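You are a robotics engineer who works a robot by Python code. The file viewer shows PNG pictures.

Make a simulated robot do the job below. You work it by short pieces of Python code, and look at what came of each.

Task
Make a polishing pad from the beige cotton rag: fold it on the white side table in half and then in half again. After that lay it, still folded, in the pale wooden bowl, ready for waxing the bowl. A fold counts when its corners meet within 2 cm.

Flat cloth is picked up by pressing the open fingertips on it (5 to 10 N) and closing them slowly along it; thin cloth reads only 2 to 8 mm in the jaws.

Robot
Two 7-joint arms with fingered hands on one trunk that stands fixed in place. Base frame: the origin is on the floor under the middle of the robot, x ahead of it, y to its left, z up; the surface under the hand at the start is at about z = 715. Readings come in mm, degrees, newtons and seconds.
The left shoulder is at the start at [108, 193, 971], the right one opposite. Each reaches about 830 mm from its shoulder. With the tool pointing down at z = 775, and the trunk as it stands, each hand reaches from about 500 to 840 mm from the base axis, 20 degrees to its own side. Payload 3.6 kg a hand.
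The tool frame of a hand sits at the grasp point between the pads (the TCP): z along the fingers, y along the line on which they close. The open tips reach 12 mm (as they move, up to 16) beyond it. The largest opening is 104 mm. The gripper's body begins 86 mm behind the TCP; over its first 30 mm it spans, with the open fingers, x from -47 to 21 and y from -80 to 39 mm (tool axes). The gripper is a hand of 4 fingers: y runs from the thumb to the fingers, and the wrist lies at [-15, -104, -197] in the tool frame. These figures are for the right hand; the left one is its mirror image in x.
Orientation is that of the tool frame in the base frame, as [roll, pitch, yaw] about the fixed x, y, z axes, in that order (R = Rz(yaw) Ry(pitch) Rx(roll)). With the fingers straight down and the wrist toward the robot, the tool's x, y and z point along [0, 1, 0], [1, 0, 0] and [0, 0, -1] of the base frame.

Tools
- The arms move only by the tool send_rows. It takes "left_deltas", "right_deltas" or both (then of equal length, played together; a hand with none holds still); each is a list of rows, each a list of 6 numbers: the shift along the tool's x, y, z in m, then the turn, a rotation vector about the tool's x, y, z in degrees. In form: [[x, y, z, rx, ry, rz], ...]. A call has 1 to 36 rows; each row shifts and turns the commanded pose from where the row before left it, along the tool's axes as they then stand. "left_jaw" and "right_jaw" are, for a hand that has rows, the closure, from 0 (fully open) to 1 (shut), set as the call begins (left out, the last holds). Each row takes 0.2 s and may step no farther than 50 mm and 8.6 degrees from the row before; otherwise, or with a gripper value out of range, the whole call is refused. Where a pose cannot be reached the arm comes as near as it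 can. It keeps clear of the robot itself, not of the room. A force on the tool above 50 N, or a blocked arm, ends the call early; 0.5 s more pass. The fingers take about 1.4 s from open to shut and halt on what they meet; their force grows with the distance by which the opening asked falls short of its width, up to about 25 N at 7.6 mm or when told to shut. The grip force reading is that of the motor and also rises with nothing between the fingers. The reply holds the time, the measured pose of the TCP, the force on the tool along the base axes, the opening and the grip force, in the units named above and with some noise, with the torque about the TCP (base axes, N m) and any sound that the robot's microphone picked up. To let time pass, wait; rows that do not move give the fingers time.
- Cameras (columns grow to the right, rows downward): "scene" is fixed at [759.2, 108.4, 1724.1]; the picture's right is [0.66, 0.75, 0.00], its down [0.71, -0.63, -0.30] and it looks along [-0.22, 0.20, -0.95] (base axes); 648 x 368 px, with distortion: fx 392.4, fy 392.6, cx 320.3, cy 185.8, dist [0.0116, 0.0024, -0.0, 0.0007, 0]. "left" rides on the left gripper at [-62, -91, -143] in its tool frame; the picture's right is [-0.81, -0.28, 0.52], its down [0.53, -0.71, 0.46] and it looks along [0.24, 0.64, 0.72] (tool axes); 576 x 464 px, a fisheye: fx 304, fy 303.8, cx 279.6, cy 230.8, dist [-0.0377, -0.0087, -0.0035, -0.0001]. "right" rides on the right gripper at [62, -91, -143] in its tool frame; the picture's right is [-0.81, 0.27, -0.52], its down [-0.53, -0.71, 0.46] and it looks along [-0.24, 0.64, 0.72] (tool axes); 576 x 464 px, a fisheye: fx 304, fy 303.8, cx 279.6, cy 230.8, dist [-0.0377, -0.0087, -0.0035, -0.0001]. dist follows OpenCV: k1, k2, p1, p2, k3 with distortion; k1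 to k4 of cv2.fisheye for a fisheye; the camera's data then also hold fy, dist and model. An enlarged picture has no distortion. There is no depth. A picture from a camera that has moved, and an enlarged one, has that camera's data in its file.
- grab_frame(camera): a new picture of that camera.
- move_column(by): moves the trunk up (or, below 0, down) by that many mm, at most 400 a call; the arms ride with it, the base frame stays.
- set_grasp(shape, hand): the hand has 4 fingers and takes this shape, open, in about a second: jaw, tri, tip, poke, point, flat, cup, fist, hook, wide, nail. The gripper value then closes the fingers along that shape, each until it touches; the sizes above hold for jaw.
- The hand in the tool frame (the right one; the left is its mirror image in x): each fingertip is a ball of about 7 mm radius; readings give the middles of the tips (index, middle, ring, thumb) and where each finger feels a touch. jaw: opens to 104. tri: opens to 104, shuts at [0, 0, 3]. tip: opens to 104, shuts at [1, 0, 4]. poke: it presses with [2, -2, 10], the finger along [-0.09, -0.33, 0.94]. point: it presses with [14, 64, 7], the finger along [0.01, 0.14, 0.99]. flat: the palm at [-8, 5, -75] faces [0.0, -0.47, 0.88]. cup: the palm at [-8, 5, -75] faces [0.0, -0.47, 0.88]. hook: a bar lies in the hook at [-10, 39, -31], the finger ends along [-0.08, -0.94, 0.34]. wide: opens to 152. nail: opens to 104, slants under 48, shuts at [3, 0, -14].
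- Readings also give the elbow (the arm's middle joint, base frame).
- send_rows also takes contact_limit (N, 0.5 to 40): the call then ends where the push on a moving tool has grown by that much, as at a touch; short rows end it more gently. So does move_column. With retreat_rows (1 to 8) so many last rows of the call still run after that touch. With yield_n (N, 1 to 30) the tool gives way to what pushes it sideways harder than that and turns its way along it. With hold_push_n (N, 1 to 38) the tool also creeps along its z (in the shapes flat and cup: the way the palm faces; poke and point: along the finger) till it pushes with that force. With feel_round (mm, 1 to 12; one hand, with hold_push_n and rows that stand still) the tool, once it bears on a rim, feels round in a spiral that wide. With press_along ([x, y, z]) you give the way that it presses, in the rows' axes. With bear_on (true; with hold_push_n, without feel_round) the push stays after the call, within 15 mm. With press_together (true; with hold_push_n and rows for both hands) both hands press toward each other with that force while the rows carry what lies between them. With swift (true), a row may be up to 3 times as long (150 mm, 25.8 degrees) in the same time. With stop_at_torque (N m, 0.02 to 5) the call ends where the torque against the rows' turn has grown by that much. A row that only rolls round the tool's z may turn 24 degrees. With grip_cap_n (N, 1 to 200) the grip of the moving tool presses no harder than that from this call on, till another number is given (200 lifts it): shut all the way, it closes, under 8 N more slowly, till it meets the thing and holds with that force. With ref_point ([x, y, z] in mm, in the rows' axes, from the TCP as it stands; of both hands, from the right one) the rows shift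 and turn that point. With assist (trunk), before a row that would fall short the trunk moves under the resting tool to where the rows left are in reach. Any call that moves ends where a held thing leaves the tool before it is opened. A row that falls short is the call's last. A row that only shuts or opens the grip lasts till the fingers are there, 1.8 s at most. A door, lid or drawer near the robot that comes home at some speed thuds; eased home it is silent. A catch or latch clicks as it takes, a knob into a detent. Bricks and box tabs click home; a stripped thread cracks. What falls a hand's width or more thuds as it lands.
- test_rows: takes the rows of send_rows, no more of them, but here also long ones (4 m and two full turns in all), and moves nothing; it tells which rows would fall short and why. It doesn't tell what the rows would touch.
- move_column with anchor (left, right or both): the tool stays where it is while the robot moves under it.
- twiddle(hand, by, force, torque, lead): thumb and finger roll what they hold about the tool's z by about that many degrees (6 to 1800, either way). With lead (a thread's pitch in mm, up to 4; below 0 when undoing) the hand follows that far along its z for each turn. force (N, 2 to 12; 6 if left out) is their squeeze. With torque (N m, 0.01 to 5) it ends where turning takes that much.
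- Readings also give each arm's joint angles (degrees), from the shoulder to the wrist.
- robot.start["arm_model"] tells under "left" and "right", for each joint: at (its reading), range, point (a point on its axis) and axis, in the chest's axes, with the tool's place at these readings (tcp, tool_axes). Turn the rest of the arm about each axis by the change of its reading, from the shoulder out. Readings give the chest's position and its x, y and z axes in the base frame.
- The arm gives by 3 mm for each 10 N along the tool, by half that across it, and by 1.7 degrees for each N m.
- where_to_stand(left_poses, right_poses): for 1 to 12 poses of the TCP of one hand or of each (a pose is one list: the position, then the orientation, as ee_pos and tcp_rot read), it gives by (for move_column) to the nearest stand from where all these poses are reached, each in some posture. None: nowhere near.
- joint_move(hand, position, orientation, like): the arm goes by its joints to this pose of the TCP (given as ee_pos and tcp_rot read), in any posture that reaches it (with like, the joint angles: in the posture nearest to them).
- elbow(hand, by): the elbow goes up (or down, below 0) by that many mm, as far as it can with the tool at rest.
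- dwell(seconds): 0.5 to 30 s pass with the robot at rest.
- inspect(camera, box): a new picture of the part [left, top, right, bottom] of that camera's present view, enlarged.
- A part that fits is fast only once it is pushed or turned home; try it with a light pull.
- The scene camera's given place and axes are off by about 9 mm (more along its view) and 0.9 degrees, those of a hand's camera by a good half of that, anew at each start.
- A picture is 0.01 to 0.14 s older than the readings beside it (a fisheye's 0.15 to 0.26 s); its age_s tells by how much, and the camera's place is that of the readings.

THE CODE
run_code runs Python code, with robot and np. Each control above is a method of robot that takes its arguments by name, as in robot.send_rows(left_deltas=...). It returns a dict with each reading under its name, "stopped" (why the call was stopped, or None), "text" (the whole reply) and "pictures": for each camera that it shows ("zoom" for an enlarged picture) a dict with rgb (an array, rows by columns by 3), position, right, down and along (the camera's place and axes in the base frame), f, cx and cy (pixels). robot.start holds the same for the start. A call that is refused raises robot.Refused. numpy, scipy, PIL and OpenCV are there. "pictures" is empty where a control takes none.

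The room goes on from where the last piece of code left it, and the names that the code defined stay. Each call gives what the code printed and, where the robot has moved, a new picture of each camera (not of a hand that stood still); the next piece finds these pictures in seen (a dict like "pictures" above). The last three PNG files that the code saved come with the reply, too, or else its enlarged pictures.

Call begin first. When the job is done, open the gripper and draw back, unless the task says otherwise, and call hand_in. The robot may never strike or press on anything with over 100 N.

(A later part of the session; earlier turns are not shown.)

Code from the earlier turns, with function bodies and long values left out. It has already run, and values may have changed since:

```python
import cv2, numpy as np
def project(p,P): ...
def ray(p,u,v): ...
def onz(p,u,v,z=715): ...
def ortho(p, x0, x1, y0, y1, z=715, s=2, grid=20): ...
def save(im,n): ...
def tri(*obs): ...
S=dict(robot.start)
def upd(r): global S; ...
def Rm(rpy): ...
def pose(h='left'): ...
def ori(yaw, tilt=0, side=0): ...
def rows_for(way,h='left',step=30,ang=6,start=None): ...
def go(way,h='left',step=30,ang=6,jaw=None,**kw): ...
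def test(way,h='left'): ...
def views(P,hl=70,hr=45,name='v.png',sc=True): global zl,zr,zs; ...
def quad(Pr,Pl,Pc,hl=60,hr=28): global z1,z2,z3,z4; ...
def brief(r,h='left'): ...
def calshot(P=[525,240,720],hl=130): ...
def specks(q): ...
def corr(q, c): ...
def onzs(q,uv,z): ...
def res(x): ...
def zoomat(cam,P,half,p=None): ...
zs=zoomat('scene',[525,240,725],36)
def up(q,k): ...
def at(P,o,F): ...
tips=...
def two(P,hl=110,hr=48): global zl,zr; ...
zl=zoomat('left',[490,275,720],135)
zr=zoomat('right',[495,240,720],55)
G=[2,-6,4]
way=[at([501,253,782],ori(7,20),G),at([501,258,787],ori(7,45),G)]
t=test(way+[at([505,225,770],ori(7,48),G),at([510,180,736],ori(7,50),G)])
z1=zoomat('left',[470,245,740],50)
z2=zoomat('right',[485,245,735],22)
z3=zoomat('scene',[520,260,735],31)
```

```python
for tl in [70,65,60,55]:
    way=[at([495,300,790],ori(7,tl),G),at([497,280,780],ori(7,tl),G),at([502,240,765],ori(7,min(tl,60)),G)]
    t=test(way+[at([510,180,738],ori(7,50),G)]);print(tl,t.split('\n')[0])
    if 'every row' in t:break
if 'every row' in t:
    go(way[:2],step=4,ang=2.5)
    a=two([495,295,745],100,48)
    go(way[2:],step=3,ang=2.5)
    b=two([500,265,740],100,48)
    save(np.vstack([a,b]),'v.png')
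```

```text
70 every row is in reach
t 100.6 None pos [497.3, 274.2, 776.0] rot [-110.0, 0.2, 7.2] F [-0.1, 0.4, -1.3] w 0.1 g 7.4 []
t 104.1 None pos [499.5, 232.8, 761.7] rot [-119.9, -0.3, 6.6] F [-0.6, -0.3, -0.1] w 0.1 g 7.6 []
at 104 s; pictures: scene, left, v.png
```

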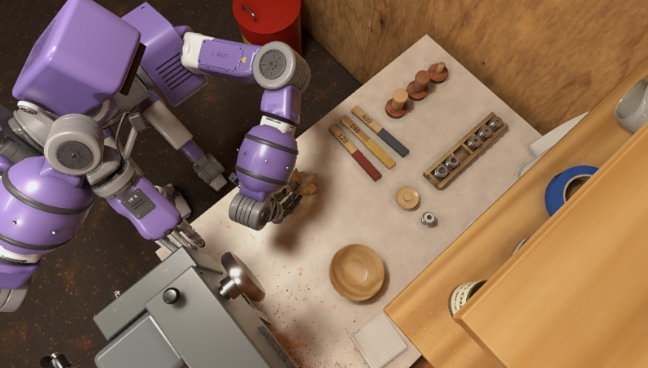

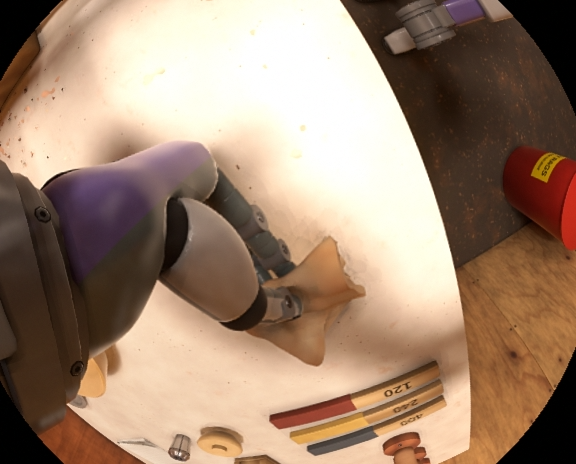

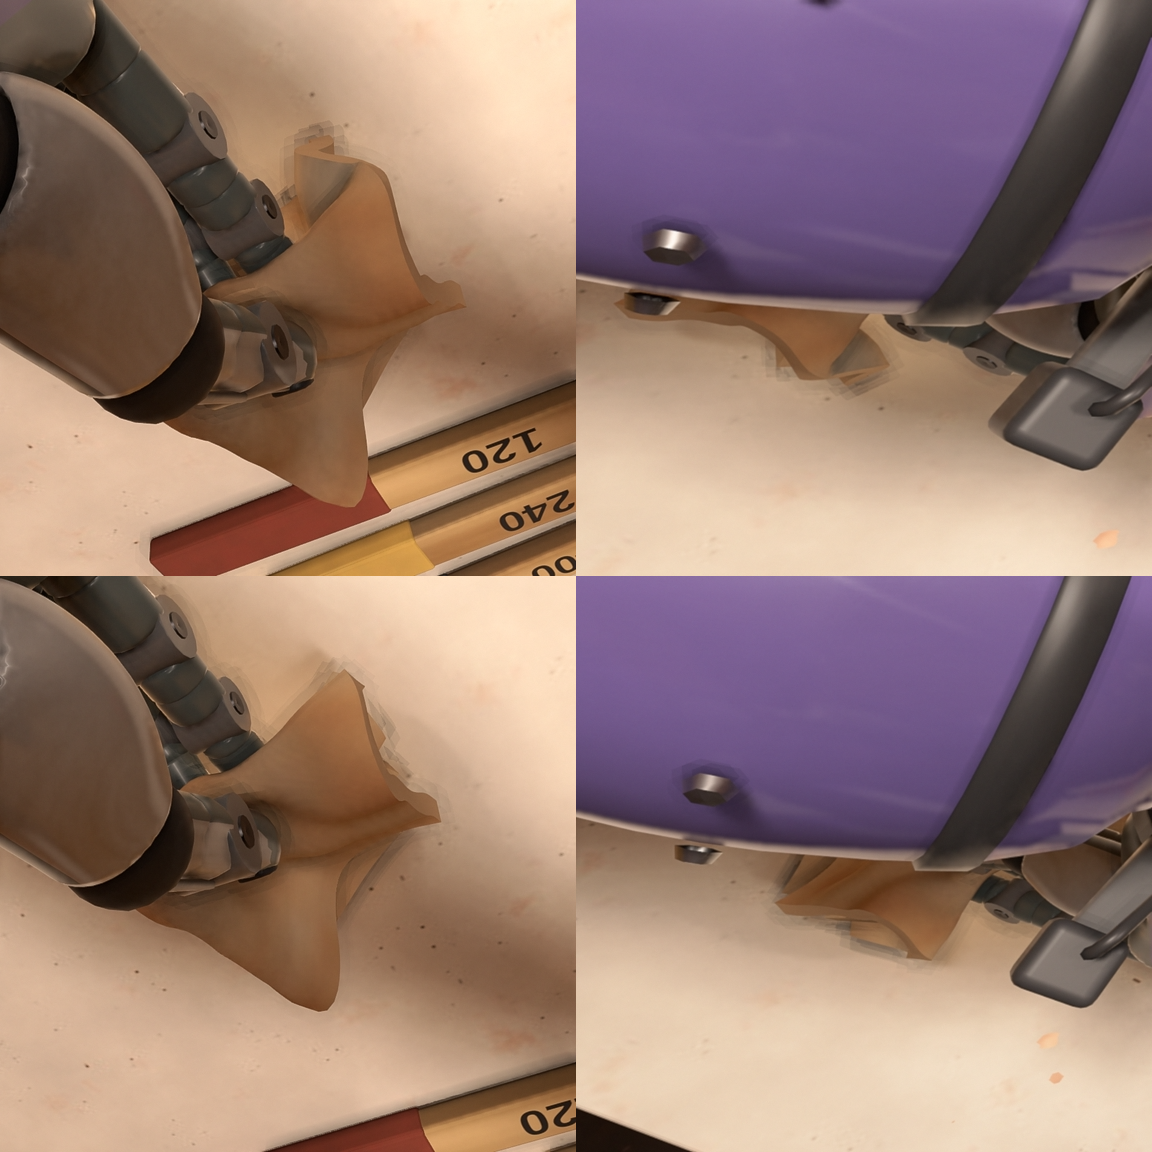

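```python
way=[at([505,215,752],ori(7,52),G),at([507,195,739],ori(7,48),G)]
r=go(way,step=3,ang=2,contact_limit=3);print(tips())
views([500,225,735],110,48,'v1.png')
```

```text
t 108.0 None pos [505.8, 186.7, 738.5] rot [-132.0, 0.2, 6.9] F [0.7, -0.1, 0.3] w 0.1 g 7.7 []
[[499.3 186.4 731.8]
 [516.9 188.1 731. ]
 [533.1 190.7 737.5]
 [505.7 199.  747.8]]
at 108 s; pictures: scene, left, v1.png
```

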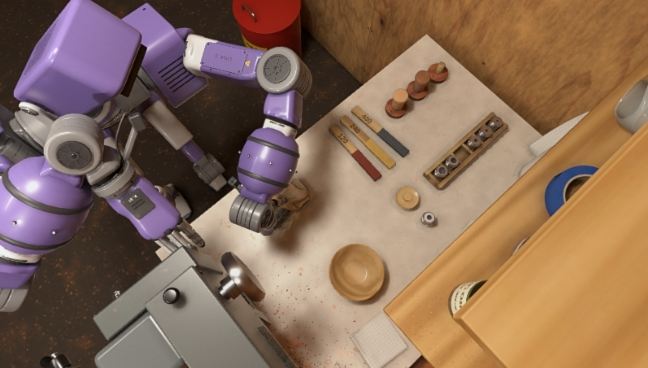

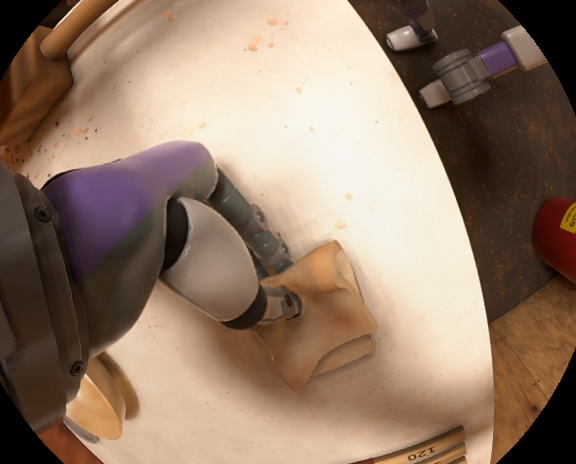

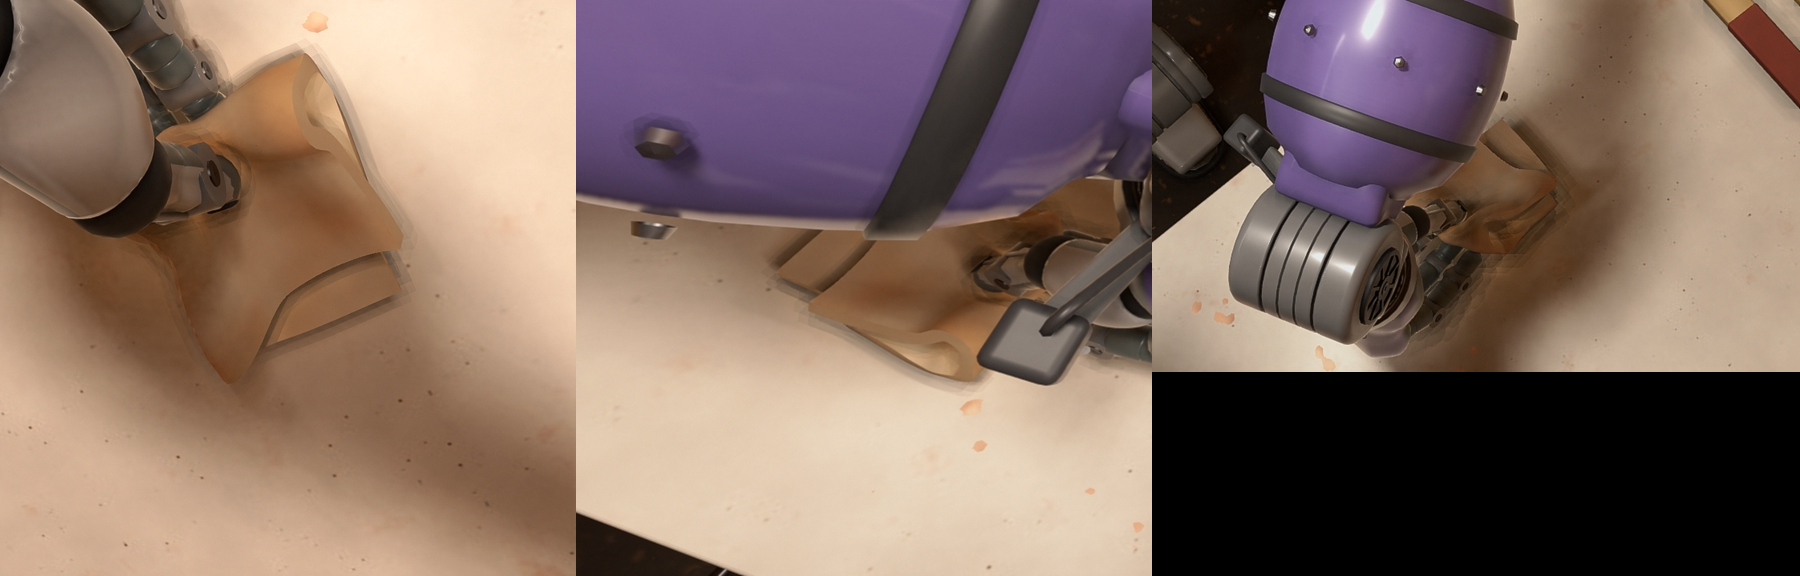

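```python
z1=zoomat('left',[470,228,730],60);z2=zoomat('right',[470,225,730],27)
save(np.hstack([up(z1,1.6)['rgb'],up(z2,1.6)['rgb']]),'c.png')
print(tri((zl,402,249),(zr,234,303)),tri((zl,400,288),(zr,201,273)))
```

```text
(array([464.3, 243.9, 744.1]), [0.6, 0.6]) (array([472.2, 268.8, 725.3]), [0.9, 0.9])
at 108 s; pictures: c.png
```

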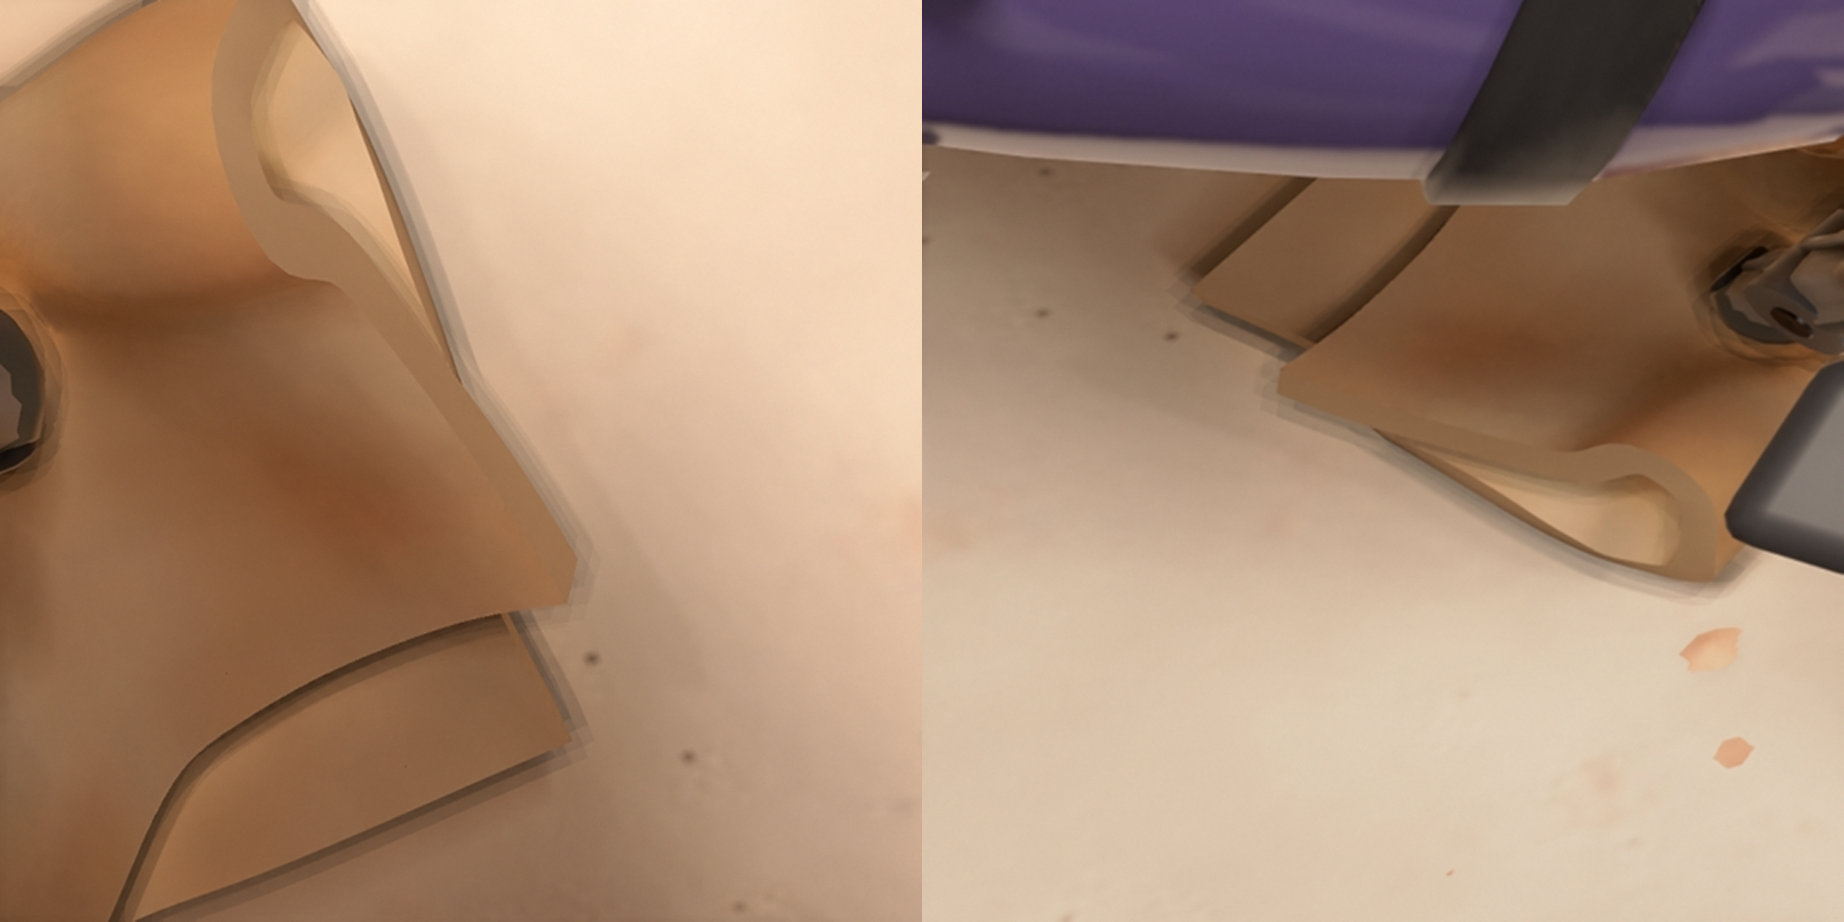

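```python
z3=up(zoomat('scene',[500,245,730],31),2.5)
im=z3['rgb'].copy()
for (u,v),col in [((402,249),(255,0,0)),((400,288),(0,0,255)),((232,383),(0,160,0))]:
    for zz in range(715,765,10):
        a=project(z3,onz(zl,u,v,zz));cv2.circle(im,(int(a[0]),int(a[1])),3,col,-1)
        cv2.putText(im,str(zz),(int(a[0])+5,int(a[1])),0,.35,col,1)
g=(np.clip((im/255.)**0.6,0,1)*255).astype(np.uint8)
save(g,'s.png')
```

```text
at 108 s; pictures: s.png
```

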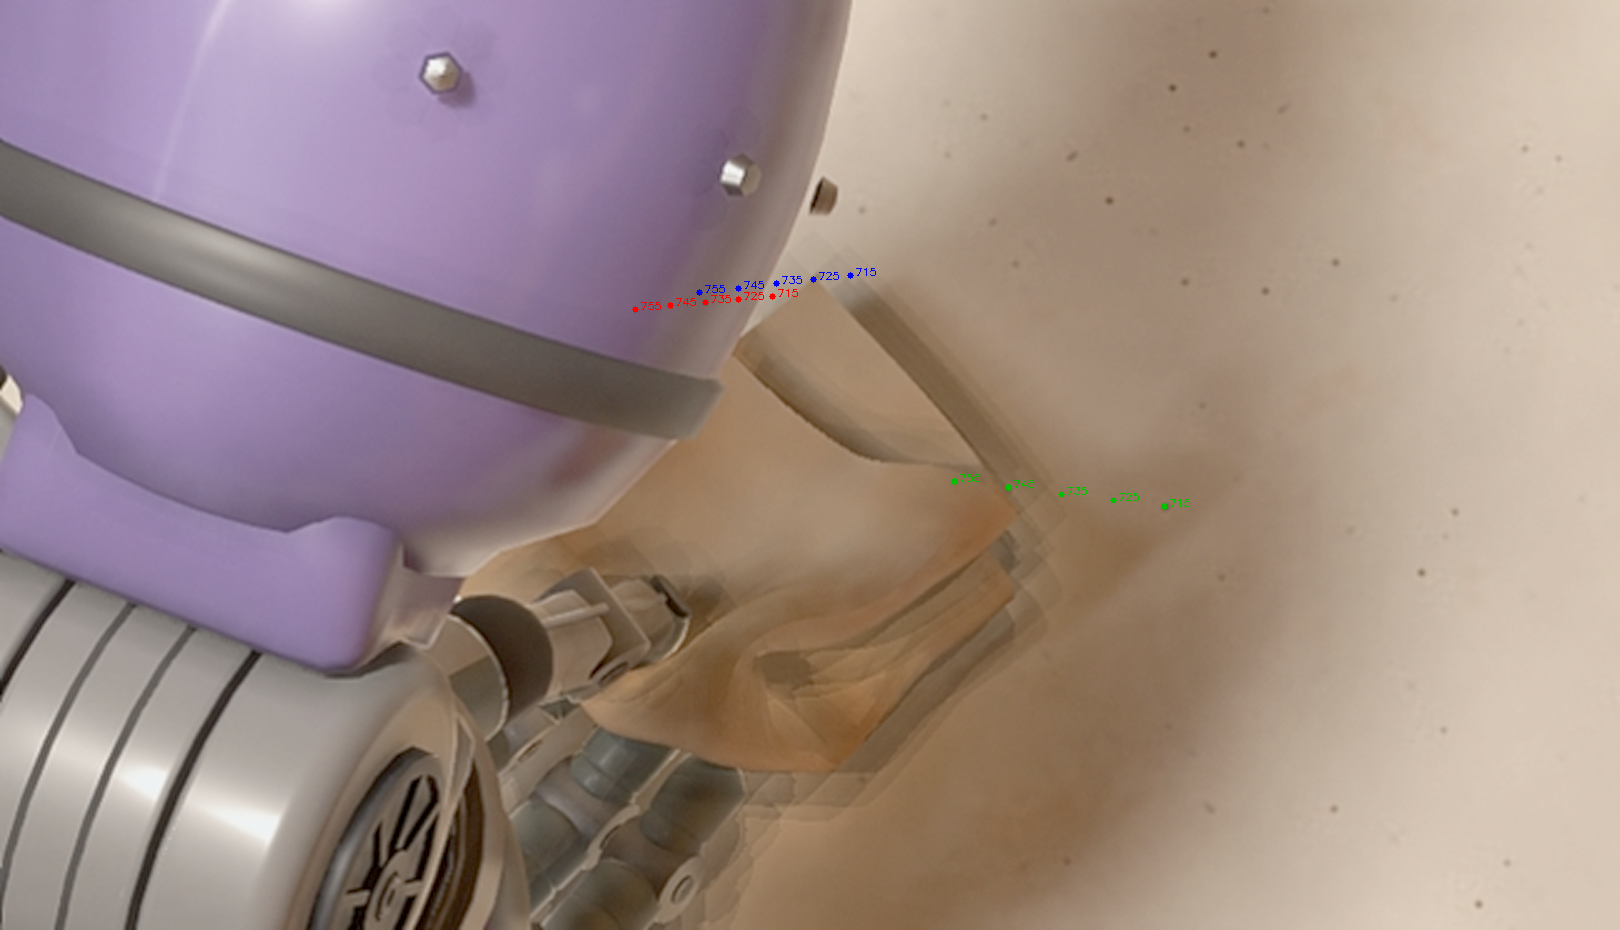

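```python
p,R=pose()
r=go([(p+[0,2,6],None)],step=1.5,jaw=0.8);print(tips())
a=two([500,220,735],110,48)
p,R=pose()
way=[(p+[3,-22,2],ori(7,42)),(p+[5,-40,8],ori(7,30))]
print(test(way).split('\n')[0])
r=go(way,step=3,ang=2,contact_limit=4);print(tips())
b=two([500,215,730],100,48)
save(np.vstack([a,b]),'v.png')
```

```text
t 109.5 None pos [506.1, 189.9, 743.3] rot [-132.1, 0.2, 7.0] F [0.3, 0.4, 0.3] w 21.3 g 0.1 [('left_touch', [None, [12.9, 38.9, 0.5], None, None])]
[[501.2 180.2 726.7]
 [518.1 182.3 725.7]
 [535.  181.8 730.4]
 [504.3 204.4 755.9]]
every row is in reach
t 113.1 None pos [510.6, 150.2, 751.4] rot [-150.0, 0.0, 7.1] F [-0.1, -0.1, 1.4] w 21.4 g 0.1 []
[[506.3 135.8 738.4]
 [523.5 138.4 741. ]
 [539.9 138.8 742.8]
 [508.3 167.9 758.9]]
at 113 s; pictures: scene, left, v.png
```

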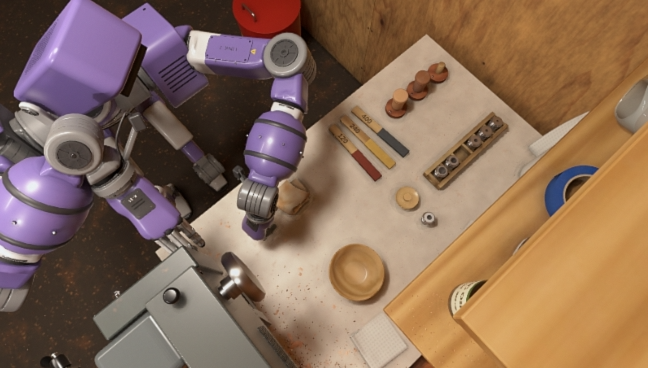

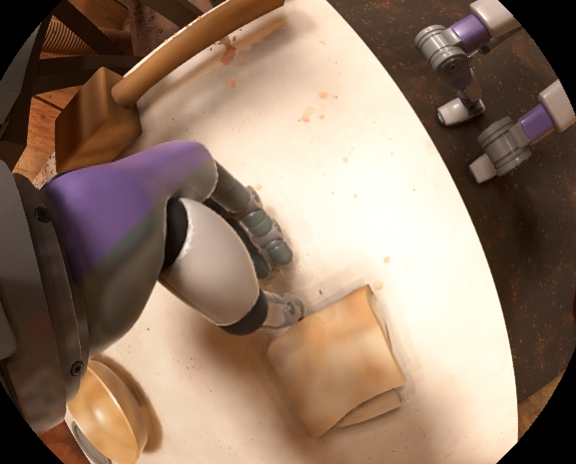

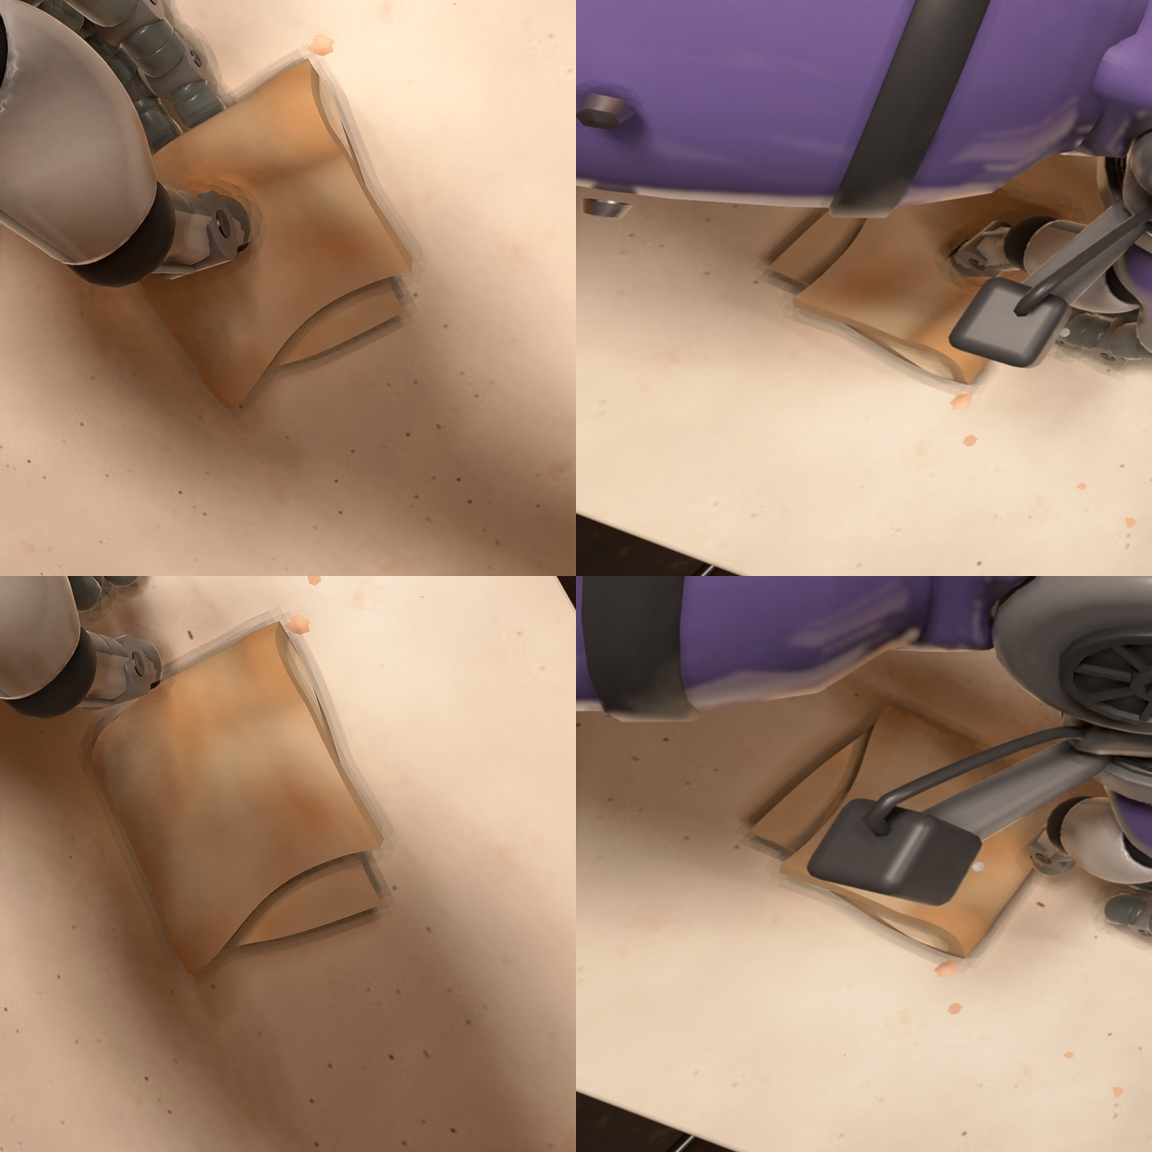

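```python
way=[([510,160,790],ori(7,15)),([540,260,810],ori(20,0)),([590,270,795],ori(35,-40))]
t=test(way);print(t)
if 'every row' in t:
    go(way,step=15,ang=5);upd(robot.dwell(seconds=1))
    zl=zoomat('left',[490,235,725],70);zr=zoomat('right',[500,220,725],35);zs=zoomat('scene',[500,220,725],31)
    def gam(a,g=0.75): return (np.clip((a/255.)**g,0,1)*255).astype(np.uint8)
    save(up(zl,2)['rgb'],'side.png')
    save(np.hstack([ortho(q,440,570,160,290,z=728,s=5,grid=10) for q in (zr,zs)]),'o.png')
```

```text
left hand would fall short: row 4 (row 4: joint 1, 5 at its end (1 is at the shoulder); short by 4.0 mm and 3.0 degrees; another posture of the arm reaches the last pose; with assist the robot looks for a place from which the rows are in reach)
left fingertips at the last pose, as now bent (base frame): [[594.0, 253.0, 804.0], [607.0, 264.0, 804.0], [620.0, 276.0, 806.0], [582.0, 281.0, 781.0]]
at 113 s; pictures: scene
```

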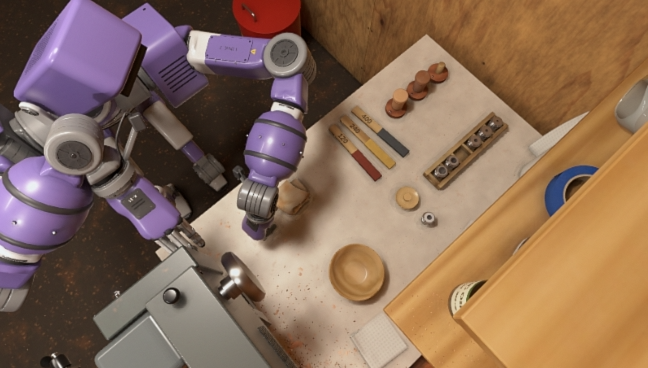

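```python
def gam(a,g=0.75): return (np.clip((a/255.)**g,0,1)*255).astype(np.uint8)
for P,o in [([570,310,780],ori(10,-45)),([580,320,780],ori(10,-40)),([600,300,780],ori(10,-42)),([590,340,780],ori(25,-38))]:
    way=[([510,160,790],ori(7,15)),([550,280,810],ori(15,0)),(P,o)]
    t=test(way);print(P,t.split('\n')[0])
    if 'every row' in t:break
if 'every row' in t:
    go(way,step=15,ang=5);upd(robot.dwell(seconds=1))
    zl=zoomat('left',[490,240,725],60);zr=zoomat('right',[500,220,725],35);zs=zoomat('scene',[500,220,725],31)
    save(up(zl,2)['rgb'],'side.png')
    save(np.hstack([ortho(q,440,570,160,290,z=728,s=5,grid=10) for q in (zr,zs)]),'o.png');print(zl['position'])
```

```text
[570, 310, 780] left hand would fall short: row 4 (row 4: joint 1, 5 at its end (1 is at the shoulder); short by 8.0 mm and 7.0 degrees; another posture of the arm reaches the last pose; with assist the robot looks for a place from which the rows are in reach)
[580, 320, 780] every row is in reach
t 117.9 None pos [578.1, 319.5, 783.2] rot [141.4, -0.2, 10.2] F [0.1, 0.3, 0.6] w 21.4 g 0.0 []
[492.79172509 467.67384381 834.28489241]
at 119 s; pictures: scene, left, side.png, o.png
```

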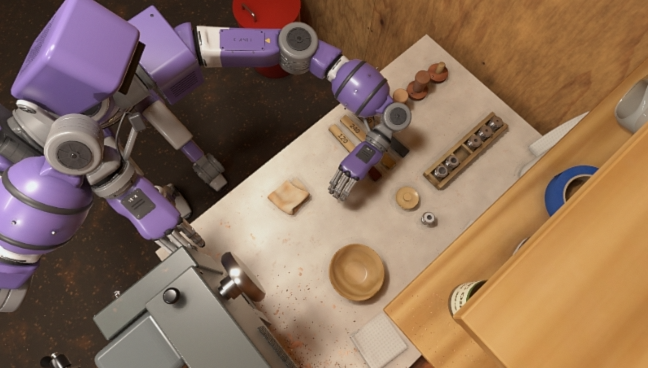

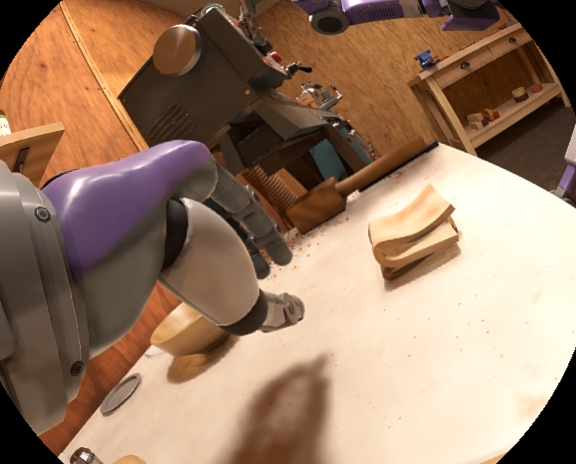

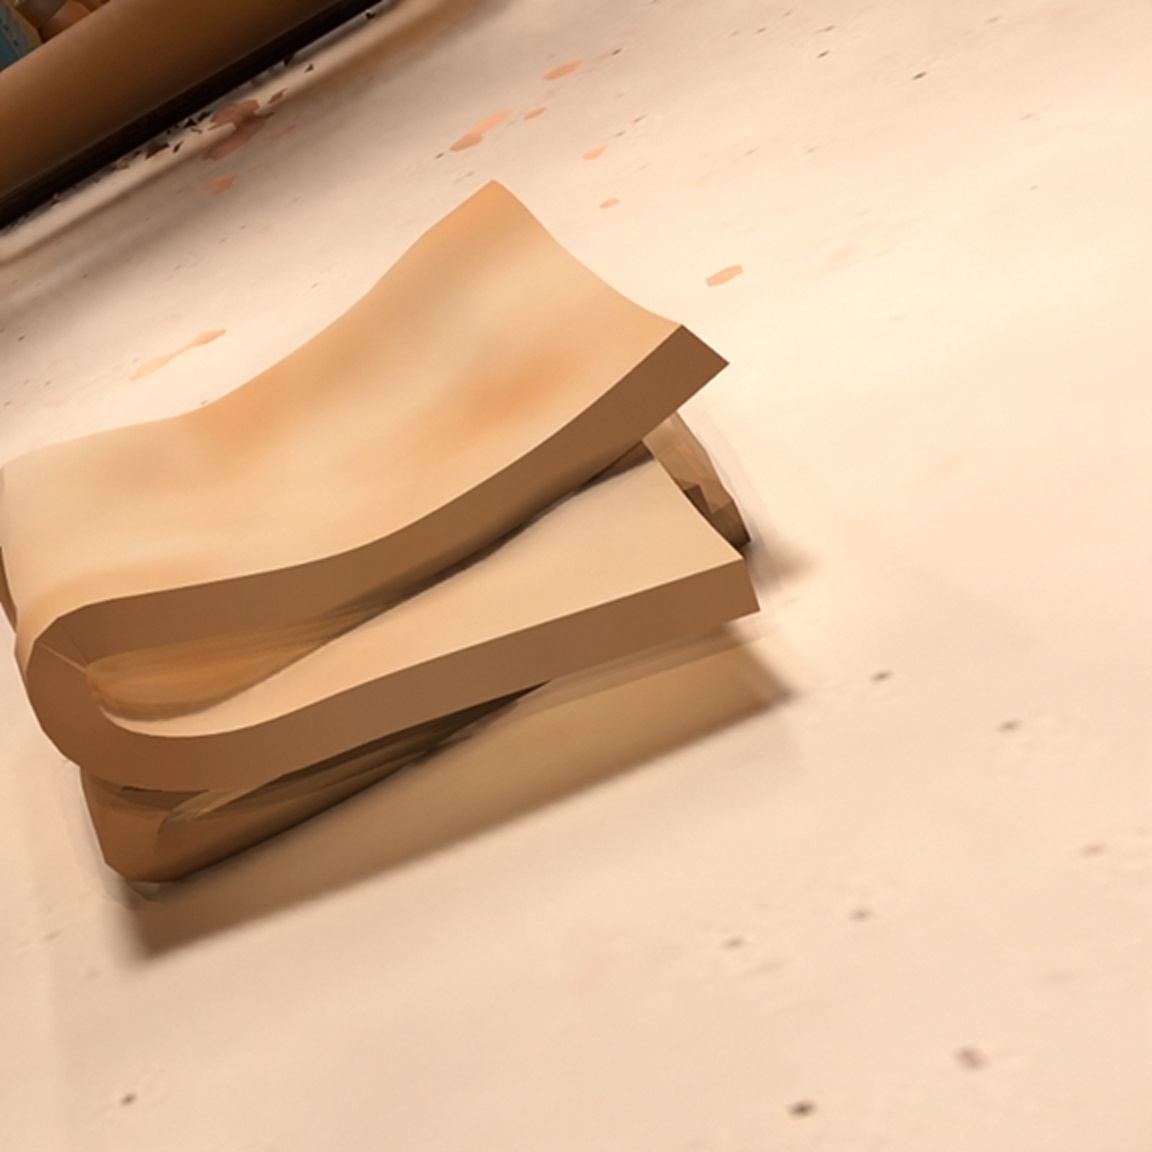

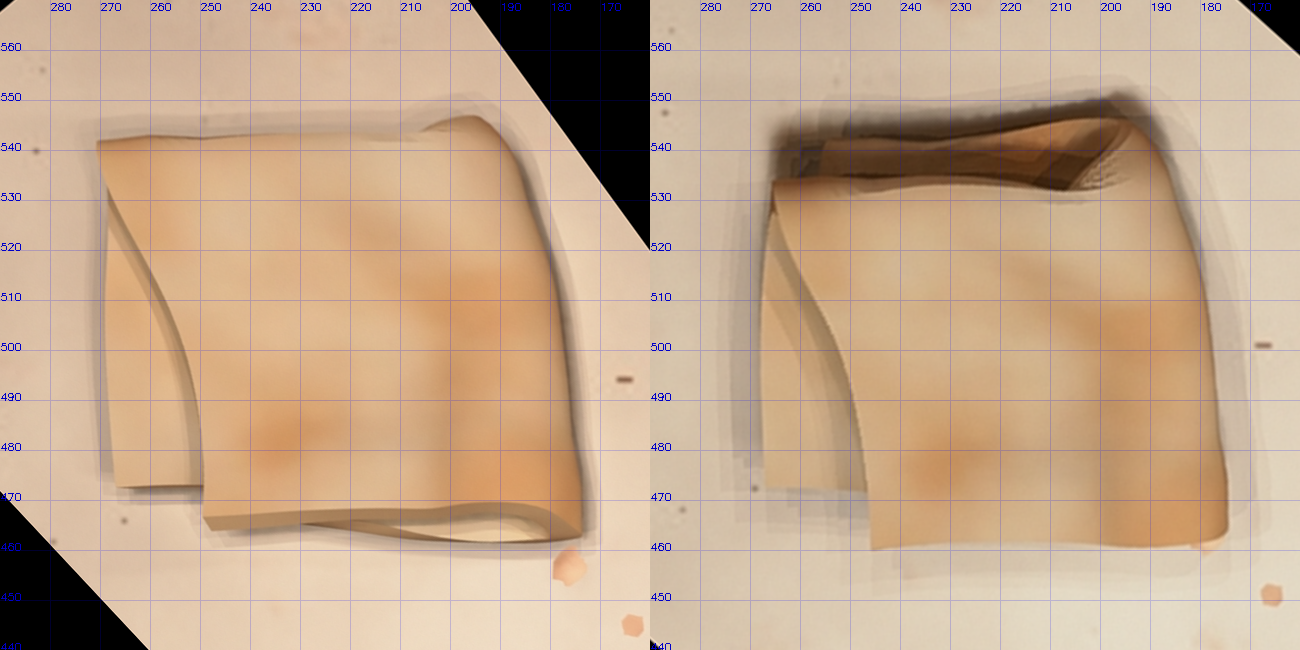

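```python
zl_side=zl
u2=up(zl,2)
def o2w(x,y,z=728): return np.array([x,y,z],float)
def trio(q,u,v,others):
    return tri((q,u,v),*[(p,*project(p,o2w(*xy))) for p,xy in others])
print('top',trio(u2,682,324,[(zr,(466.8,249.5)),(zs,(460,246))]))
print('inner',trio(u2,742,559,[(zr,(472.5,266.8)),(zs,(472,267.2))]))
print('lower corner bottom',onz(u2,750,543,716))
CAMT=np.array([-62,-91,-143.]);CA=np.array([.24,.64,.72]);CR=np.array([-.81,-.28,.52]);CD=np.array([.53,-.71,.46])
T=np.array([470,235,725.])
cands=[]
for yaw in [-20,0,20,40,60]:
  for tl in [-20,0,20]:
    for sd in [-50,-60,-70,-80]:
      o=ori(yaw,tl,sd)
      for cam in [[350,290,765],[340,250,765],[370,330,765]]:
        cam=np.array(cam,float);P=cam-o.apply(CAMT)
        d=o.inv().apply(T-cam);d/=np.linalg.norm(d)
        th=np.arccos(d@CA);ph=np.arctan2(d@CD,d@CR);u=280+300*th*np.cos(ph);v=231+300*th*np.sin(ph)
        low=min((P+o.apply([x,y,z]))[2] for x in(-24,47) for y in(-70,55) for z in(-120,-50))
        if 350<u<520 and 70<v<380 and P[2]>775 and low>760: cands.append((yaw,tl,sd,cam,P,o,u,v))
print(len(cands))
for c in cands[:40]:
    yaw,tl,sd,cam,P,o,u,v=c
    t=test([([550,320,840],ori(15,0)),(P+[0,0,50],o),(P,o)])
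    print(yaw,tl,sd,cam,P.round(),round(u),round(v),t.split('\n')[0][:110])
```

```text
top (array([463.7, 243.9, 742.2]), [1.2, 0.7, 0.5])
inner (array([471.9, 267. , 728.2]), [0.8, 0.7, 0.3])
lower corner bottom [466.87376533 241.43921008 716.        ]
0
at 119 s; pictures: none, as the robot has not moved
```

```python
def findview(T,cams,h='left',yaws=range(-40,141,15),tls=range(-75,46,15),sds=range(-90,91,15),zmin=755):
    m=np.array([1,1,1.]) if h=='left' else np.array([-1,1,1.])
    out=[]
    for yaw in yaws:
      for tl in tls:
        for sd in sds:
          o=ori(yaw,tl,sd)
          for cam in cams:
            cam=np.array(cam,float);P=cam-o.apply(CAMT*m)
            d=o.inv().apply(T-cam)*m;d/=np.linalg.norm(d)
            th=np.arccos(d@CA);ph=np.arctan2(d@CD,d@CR);u=280+300*th*np.cos(ph);v=231+300*th*np.sin(ph)
            if not((350<u<520 and 70<v<380) or (200<u<450 and 50<v<100)):continue
            pts=P+o.apply(np.array([[x,y,z] for x in(-24,47) for y in(-70,55) for z in(-120,-50)]+[[0,0,12],[35,25,10]])*m)
            w=P+o.apply(np.array([15,-104,-197])*m)
            if pts[:,2].min()>zmin and w[2]>zmin+45: out.append((yaw,tl,sd,cam,P,o,u,v,w))
    return out
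cands=findview(T,[[350,290,770],[340,240,770],[370,330,770]])
print(len(cands))
good=[]
for c in cands[:80]:
    yaw,tl,sd,cam,P,o,u,v,w=c
    t=test([([550,320,840],ori(15,0)),(P+[0,0,40],o),(P,o)])
    ok='every row' in t
    if ok:good.append(c)
    print(yaw,tl,sd,cam,P.round(),w.round(),round(u),round(v),t.split('\n')[0][:100])
```

```text
[509. 227. 822.] [375. 406. 827.] 463 323 left hand would fall short: row 5 (row 5: joint 5 at its end (1 is at the shoulder); short by 32.0 m
-10 -45 75 [350. 290. 770.] [493. 216. 851.] [331. 366. 823.] 502 374 every row is in reach
-10 -30 60 [370. 330. 770.] [507. 217. 800.] [372. 389. 845.] 427 292 left hand would fall short: row 5 (row 5: joint 5 at its end (1 is at the shoulder); short by 17.0 m
-10 -30 75 [350. 290. 770.] [490. 197. 835.] [328. 350. 840.] 487 345 every row is in reach
-10 -30 75 [370. 330. 770.] [510. 237. 835.] [348. 390. 840.] 488 244 every row is in reach
-10 -15 60 [350. 290. 770.] [486. 172. 776.] [348. 328. 857.] 395 365 left hand would fall short: row 6 (row 6: joint 5 at its end (1 is at the shoulder); short by 27.0 m
-10 -15 60 [370. 330. 770.] [506. 212. 776.] [368. 368. 857.] 387 270 every row is in reach
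-10 -15 75 [350. 290. 770.] [488. 182. 816.] [324. 330. 852.] 466 323 every row is in reach
-10 -15 75 [370. 330. 770.] [508. 222. 816.] [344. 370. 852.] 444 227 every row is in reach
-10 -15 90 [370. 330. 770.] [498. 234. 853.] [322. 371. 841.] 494 175 every row is in reach
-10 0 75 [350. 290. 770.] [486. 174. 793.] [321. 308. 858.] 439 307 every row is in reach
-10 0 75 [370. 330. 770.] [506. 214. 793.] [341. 348. 858.] 398 220 left hand would fall short: row 6 (row 6: joint 5, 7 at its end (1 is at the shoulder); short by 11.
-10 0 90 [350. 290. 770.] [475. 176. 832.] [299. 312. 847.] 502 258 every row is in reach
-10 0 90 [370. 330. 770.] [495. 216. 832.] [319. 352. 847.] 447 175 every row is in reach
-10 15 90 [350. 290. 770.] [473. 163. 806.] [296. 292. 848.] 472 252 left hand would fall short: row 6 (row 6: joint 4 at its end (1 is at the shoulder); short by 33.0 m
-10 15 90 [370. 330. 770.] [493. 203. 806.] [316. 332. 848.] 402 186 every row is in reach
5 -60 45 [370. 330. 770.] [523. 248. 820.] [379. 418. 805.] 468 343 left hand would fall short: row 4 (row 4: joint 5 at its end (1 is at the shoulder); short by 4.0 mm
5 -45 45 [370. 330. 770.] [524. 238. 794.] [380. 406. 826.] 430 296 left hand would fall short: row 5 (row 5: joint 5 at its end (1 is at the shoulder); short by 22.0 m
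5 -45 60 [350. 290. 770.] [511. 227. 822.] [335. 364. 827.] 458 344 every row is in reach
5 -45 60 [370. 330. 770.] [531. 267. 822.] [355. 404. 827.] 492 247 every row is in reach
5 -30 60 [350. 290. 770.] [512. 216. 800.] [337. 347. 845.] 428 312 every row is in reach
5 -30 60 [370. 330. 770.] [532. 256. 800.] [357. 387. 845.] 440 214 every row is in reach
5 -30 75 [350. 290. 770.] [509. 236. 835.] [313. 342. 840.] 491 265 every row is in reach
5 -30 75 [370. 330. 770.] [529. 276. 835.] [333. 382. 840.] 488 162 every row is in reach
5 -15 60 [350. 290. 770.] [512. 211. 776.] [339. 326. 857.] 391 290 left hand would fall short: row 5 (row 5: the arm can't take that pose from this posture; short by 4
5 -15 60 [370. 330. 770.] [532. 251. 776.] [359. 366. 857.] 385 191 every row is in reach
5 -15 75 [350. 290. 770.] [511. 222. 816.] [315. 322. 852.] 452 246 every row is in reach
5 -15 75 [340. 240. 770.] [501. 172. 816.] [305. 272. 852.] 474 360 left hand would fall short: row 5, 6 (row 5: joint 4 at its end (1 is at the shoulder); short by 24.
5 -15 75 [370. 330. 770.] [531. 262. 816.] [335. 362. 852.] 428 148 every row is in reach
5 -15 90 [350. 290. 770.] [499. 231. 853.] [293. 318. 841.] 505 194 every row is in reach
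5 -15 90 [370. 330. 770.] [519. 271. 853.] [313. 358. 841.] 464 97 every row is in reach
5 0 75 [350. 290. 770.] [512. 213. 793.] [317. 300. 858.] 409 237 every row is in reach
5 0 75 [340. 240. 770.] [502. 163. 793.] [307. 250. 858.] 456 339 left hand would fall short: row 5, 6 (row 5: joint 4 at its end (1 is at the shoulder); short by 30.
5 0 75 [370. 330. 770.] [532. 253. 793.] [337. 340. 858.] 367 146 every row is in reach
5 0 90 [350. 290. 770.] [500. 212. 832.] [295. 298. 847.] 461 191 left hand would fall short: row 6 (row 6: joint 4 at its end (1 is at the shoulder); short by 22.0 m
5 0 90 [370. 330. 770.] [520. 252. 832.] [315. 338. 847.] 403 107 every row is in reach
5 15 90 [350. 290. 770.] [502. 199. 806.] [297. 278. 848.] 419 198 left hand would fall short: row 6, 7 (row 6: joint 4 at its end (1 is at the shoulder); short by 28.
5 15 90 [340. 240. 770.] [492. 149. 806.] [287. 228. 848.] 499 277 left hand would fall short: row 5, 6, 7 (row 5: joint 4 at its end (1 is at the shoulder); short by 
20 -60 30 [370. 330. 770.] [531. 255. 802.] [380. 419. 801.] 452 328 left hand would fall short: row 5, 6 (row 5: joint 1, 5 at its end (1 is at the shoulder); short by 
20 -60 45 [350. 290. 770.] [519. 250. 820.] [336. 377. 805.] 458 362 every row is in reach
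20 -60 45 [370. 330. 770.] [539. 290. 820.] [356. 417. 805.] 518 278 every row is in reach
20 -45 45 [350. 290. 770.] [522. 241. 794.] [340. 366. 826.] 424 316 every row is in reach
20 -45 45 [370. 330. 770.] [542. 281. 794.] [360. 406. 826.] 467 226 every row is in reach
20 -45 60 [350. 290. 770.] [522. 271. 822.] [316. 358. 827.] 488 269 every row is in reach
20 -45 60 [370. 330. 770.] [542. 311. 822.] [336. 398. 827.] 517 171 every row is in reach
20 -45 75 [340. 240. 770.] [501. 247. 851.] [285. 296. 823.] 516 334 left hand would fall short: row 5 (row 5: joint 4 at its end (1 is at the shoulder); short by 16.0 m
20 -30 60 [350. 290. 770.] [526. 261. 800.] [322. 342. 845.] 441 235 every row is in reach
20 -30 60 [340. 240. 770.] [516. 211. 800.] [312. 292. 845.] 422 350 every row is in reach
20 -30 60 [370. 330. 770.] [546. 301. 800.] [342. 382. 845.] 452 136 every row is in reach
20 -30 75 [350. 290. 770.] [518. 279. 835.] [301. 331. 840.] 493 184 every row is in reach
20 -30 75 [340. 240. 770.] [508. 229. 835.] [291. 281. 840.] 491 305 left hand would fall short: row 5, 6 (row 5: joint 4 at its end (1 is at the shoulder); short by 21.
20 -30 75 [370. 330. 770.] [538. 319. 835.] [321. 371. 840.] 485 80 every row is in reach
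20 -15 60 [350. 290. 770.] [527. 256. 776.] [330. 322. 857.] 389 211 every row is in reach
20 -15 60 [340. 240. 770.] [517. 206. 776.] [320. 272. 857.] 394 327 left hand would fall short: row 5 (row 5: joint 4 at its end (1 is at the shoulder); short by 6.0 mm
20 -15 60 [370. 330. 770.] [547. 296. 776.] [350. 362. 857.] 381 113 every row is in reach
20 -15 75 [350. 290. 770.] [523. 266. 816.] [308. 312. 852.] 437 168 every row is in reach
20 -15 75 [340. 240. 770.] [513. 216. 816.] [298. 262. 852.] 460 284 left hand would fall short: row 5, 6 (row 5: joint 4 at its end (1 is at the shoulder); short by 24.
20 -15 75 [370. 330. 770.] [543. 306. 816.] [328. 352. 852.] 410 71 every row is in reach
20 -15 90 [350. 290. 770.] [509. 271. 853.] [288. 302. 841.] 476 116 left hand would fall short: row 6, 7 (row 6: joint 4 at its end (1 is at the shoulder); short by 18.
20 -15 90 [340. 240. 770.] [499. 221. 853.] [278. 252. 841.] 519 231 left hand would fall short: row 5, 6, 7 (row 5: joint 4 at its end (1 is at the shoulder); short by 
20 0 75 [350. 290. 770.] [526. 257. 793.] [315. 291. 858.] 379 164 every row is in reach
20 0 75 [340. 240. 770.] [516. 207. 793.] [305. 241. 858.] 425 271 left hand would fall short: row 5, 6 (row 5: joint 4 at its end (1 is at the shoulder); short by 24.
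20 0 75 [370. 330. 770.] [546. 297. 793.] [335. 331. 858.] 335 75 every row is in reach
20 0 90 [350. 290. 770.] [515. 253. 832.] [295. 284. 847.] 418 123 left hand would fall short: row 6, 7 (row 6: joint 4 at its end (1 is at the shoulder); short by 19.
20 0 90 [340. 240. 770.] [505. 203. 832.] [285. 234. 847.] 483 223 left hand would fall short: row 5, 6, 7 (row 5: joint 4 at its end (1 is at the shoulder); short by 
20 15 90 [350. 290. 770.] [520. 241. 806.] [302. 265. 848.] 364 140 left hand would fall short: row 6, 7 (row 6: joint 4 at its end (1 is at the shoulder); short by 19.
20 15 90 [340. 240. 770.] [510. 191. 806.] [292. 215. 848.] 446 224 left hand would fall short: row 5, 6, 7 (row 5: joint 4 at its end (1 is at the shoulder); short by
at 119 s; pictures: scene
```

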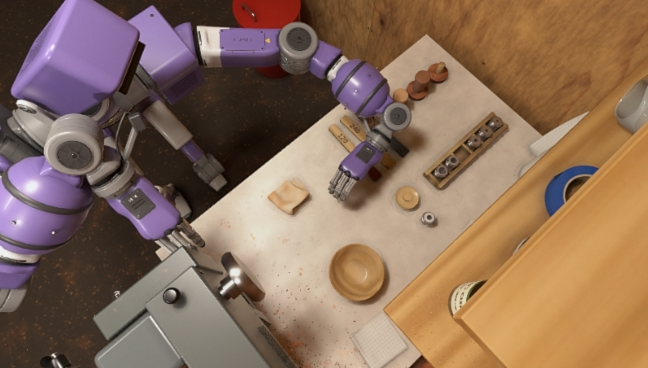

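```python
oV=ori(20,-30,60)
way=[([550,320,840],ori(15,0)),([526,261,840],oV),([526,255,790],oV)]
t=test(way);print(t.split('\n')[0])
if 'every row' in t:
    go(way,step=15,ang=5);upd(robot.dwell(seconds=0.5))
    zl=zoomat('left',[475,228,728],125);save(up(zl,2)['rgb'],'front.png');print(zl['position'],S['left_elbow'])
```

```text
every row is in reach
t 124.4 None pos [524.8, 252.9, 787.8] rot [131.3, -48.6, 60.2] F [0.2, 0.0, 0.0] w 21.4 g 0.1 []
[353.87467465 289.31581925 760.10812428] [70.1, 480.0, 846.7]
at 125 s; pictures: scene, left, front.png
```

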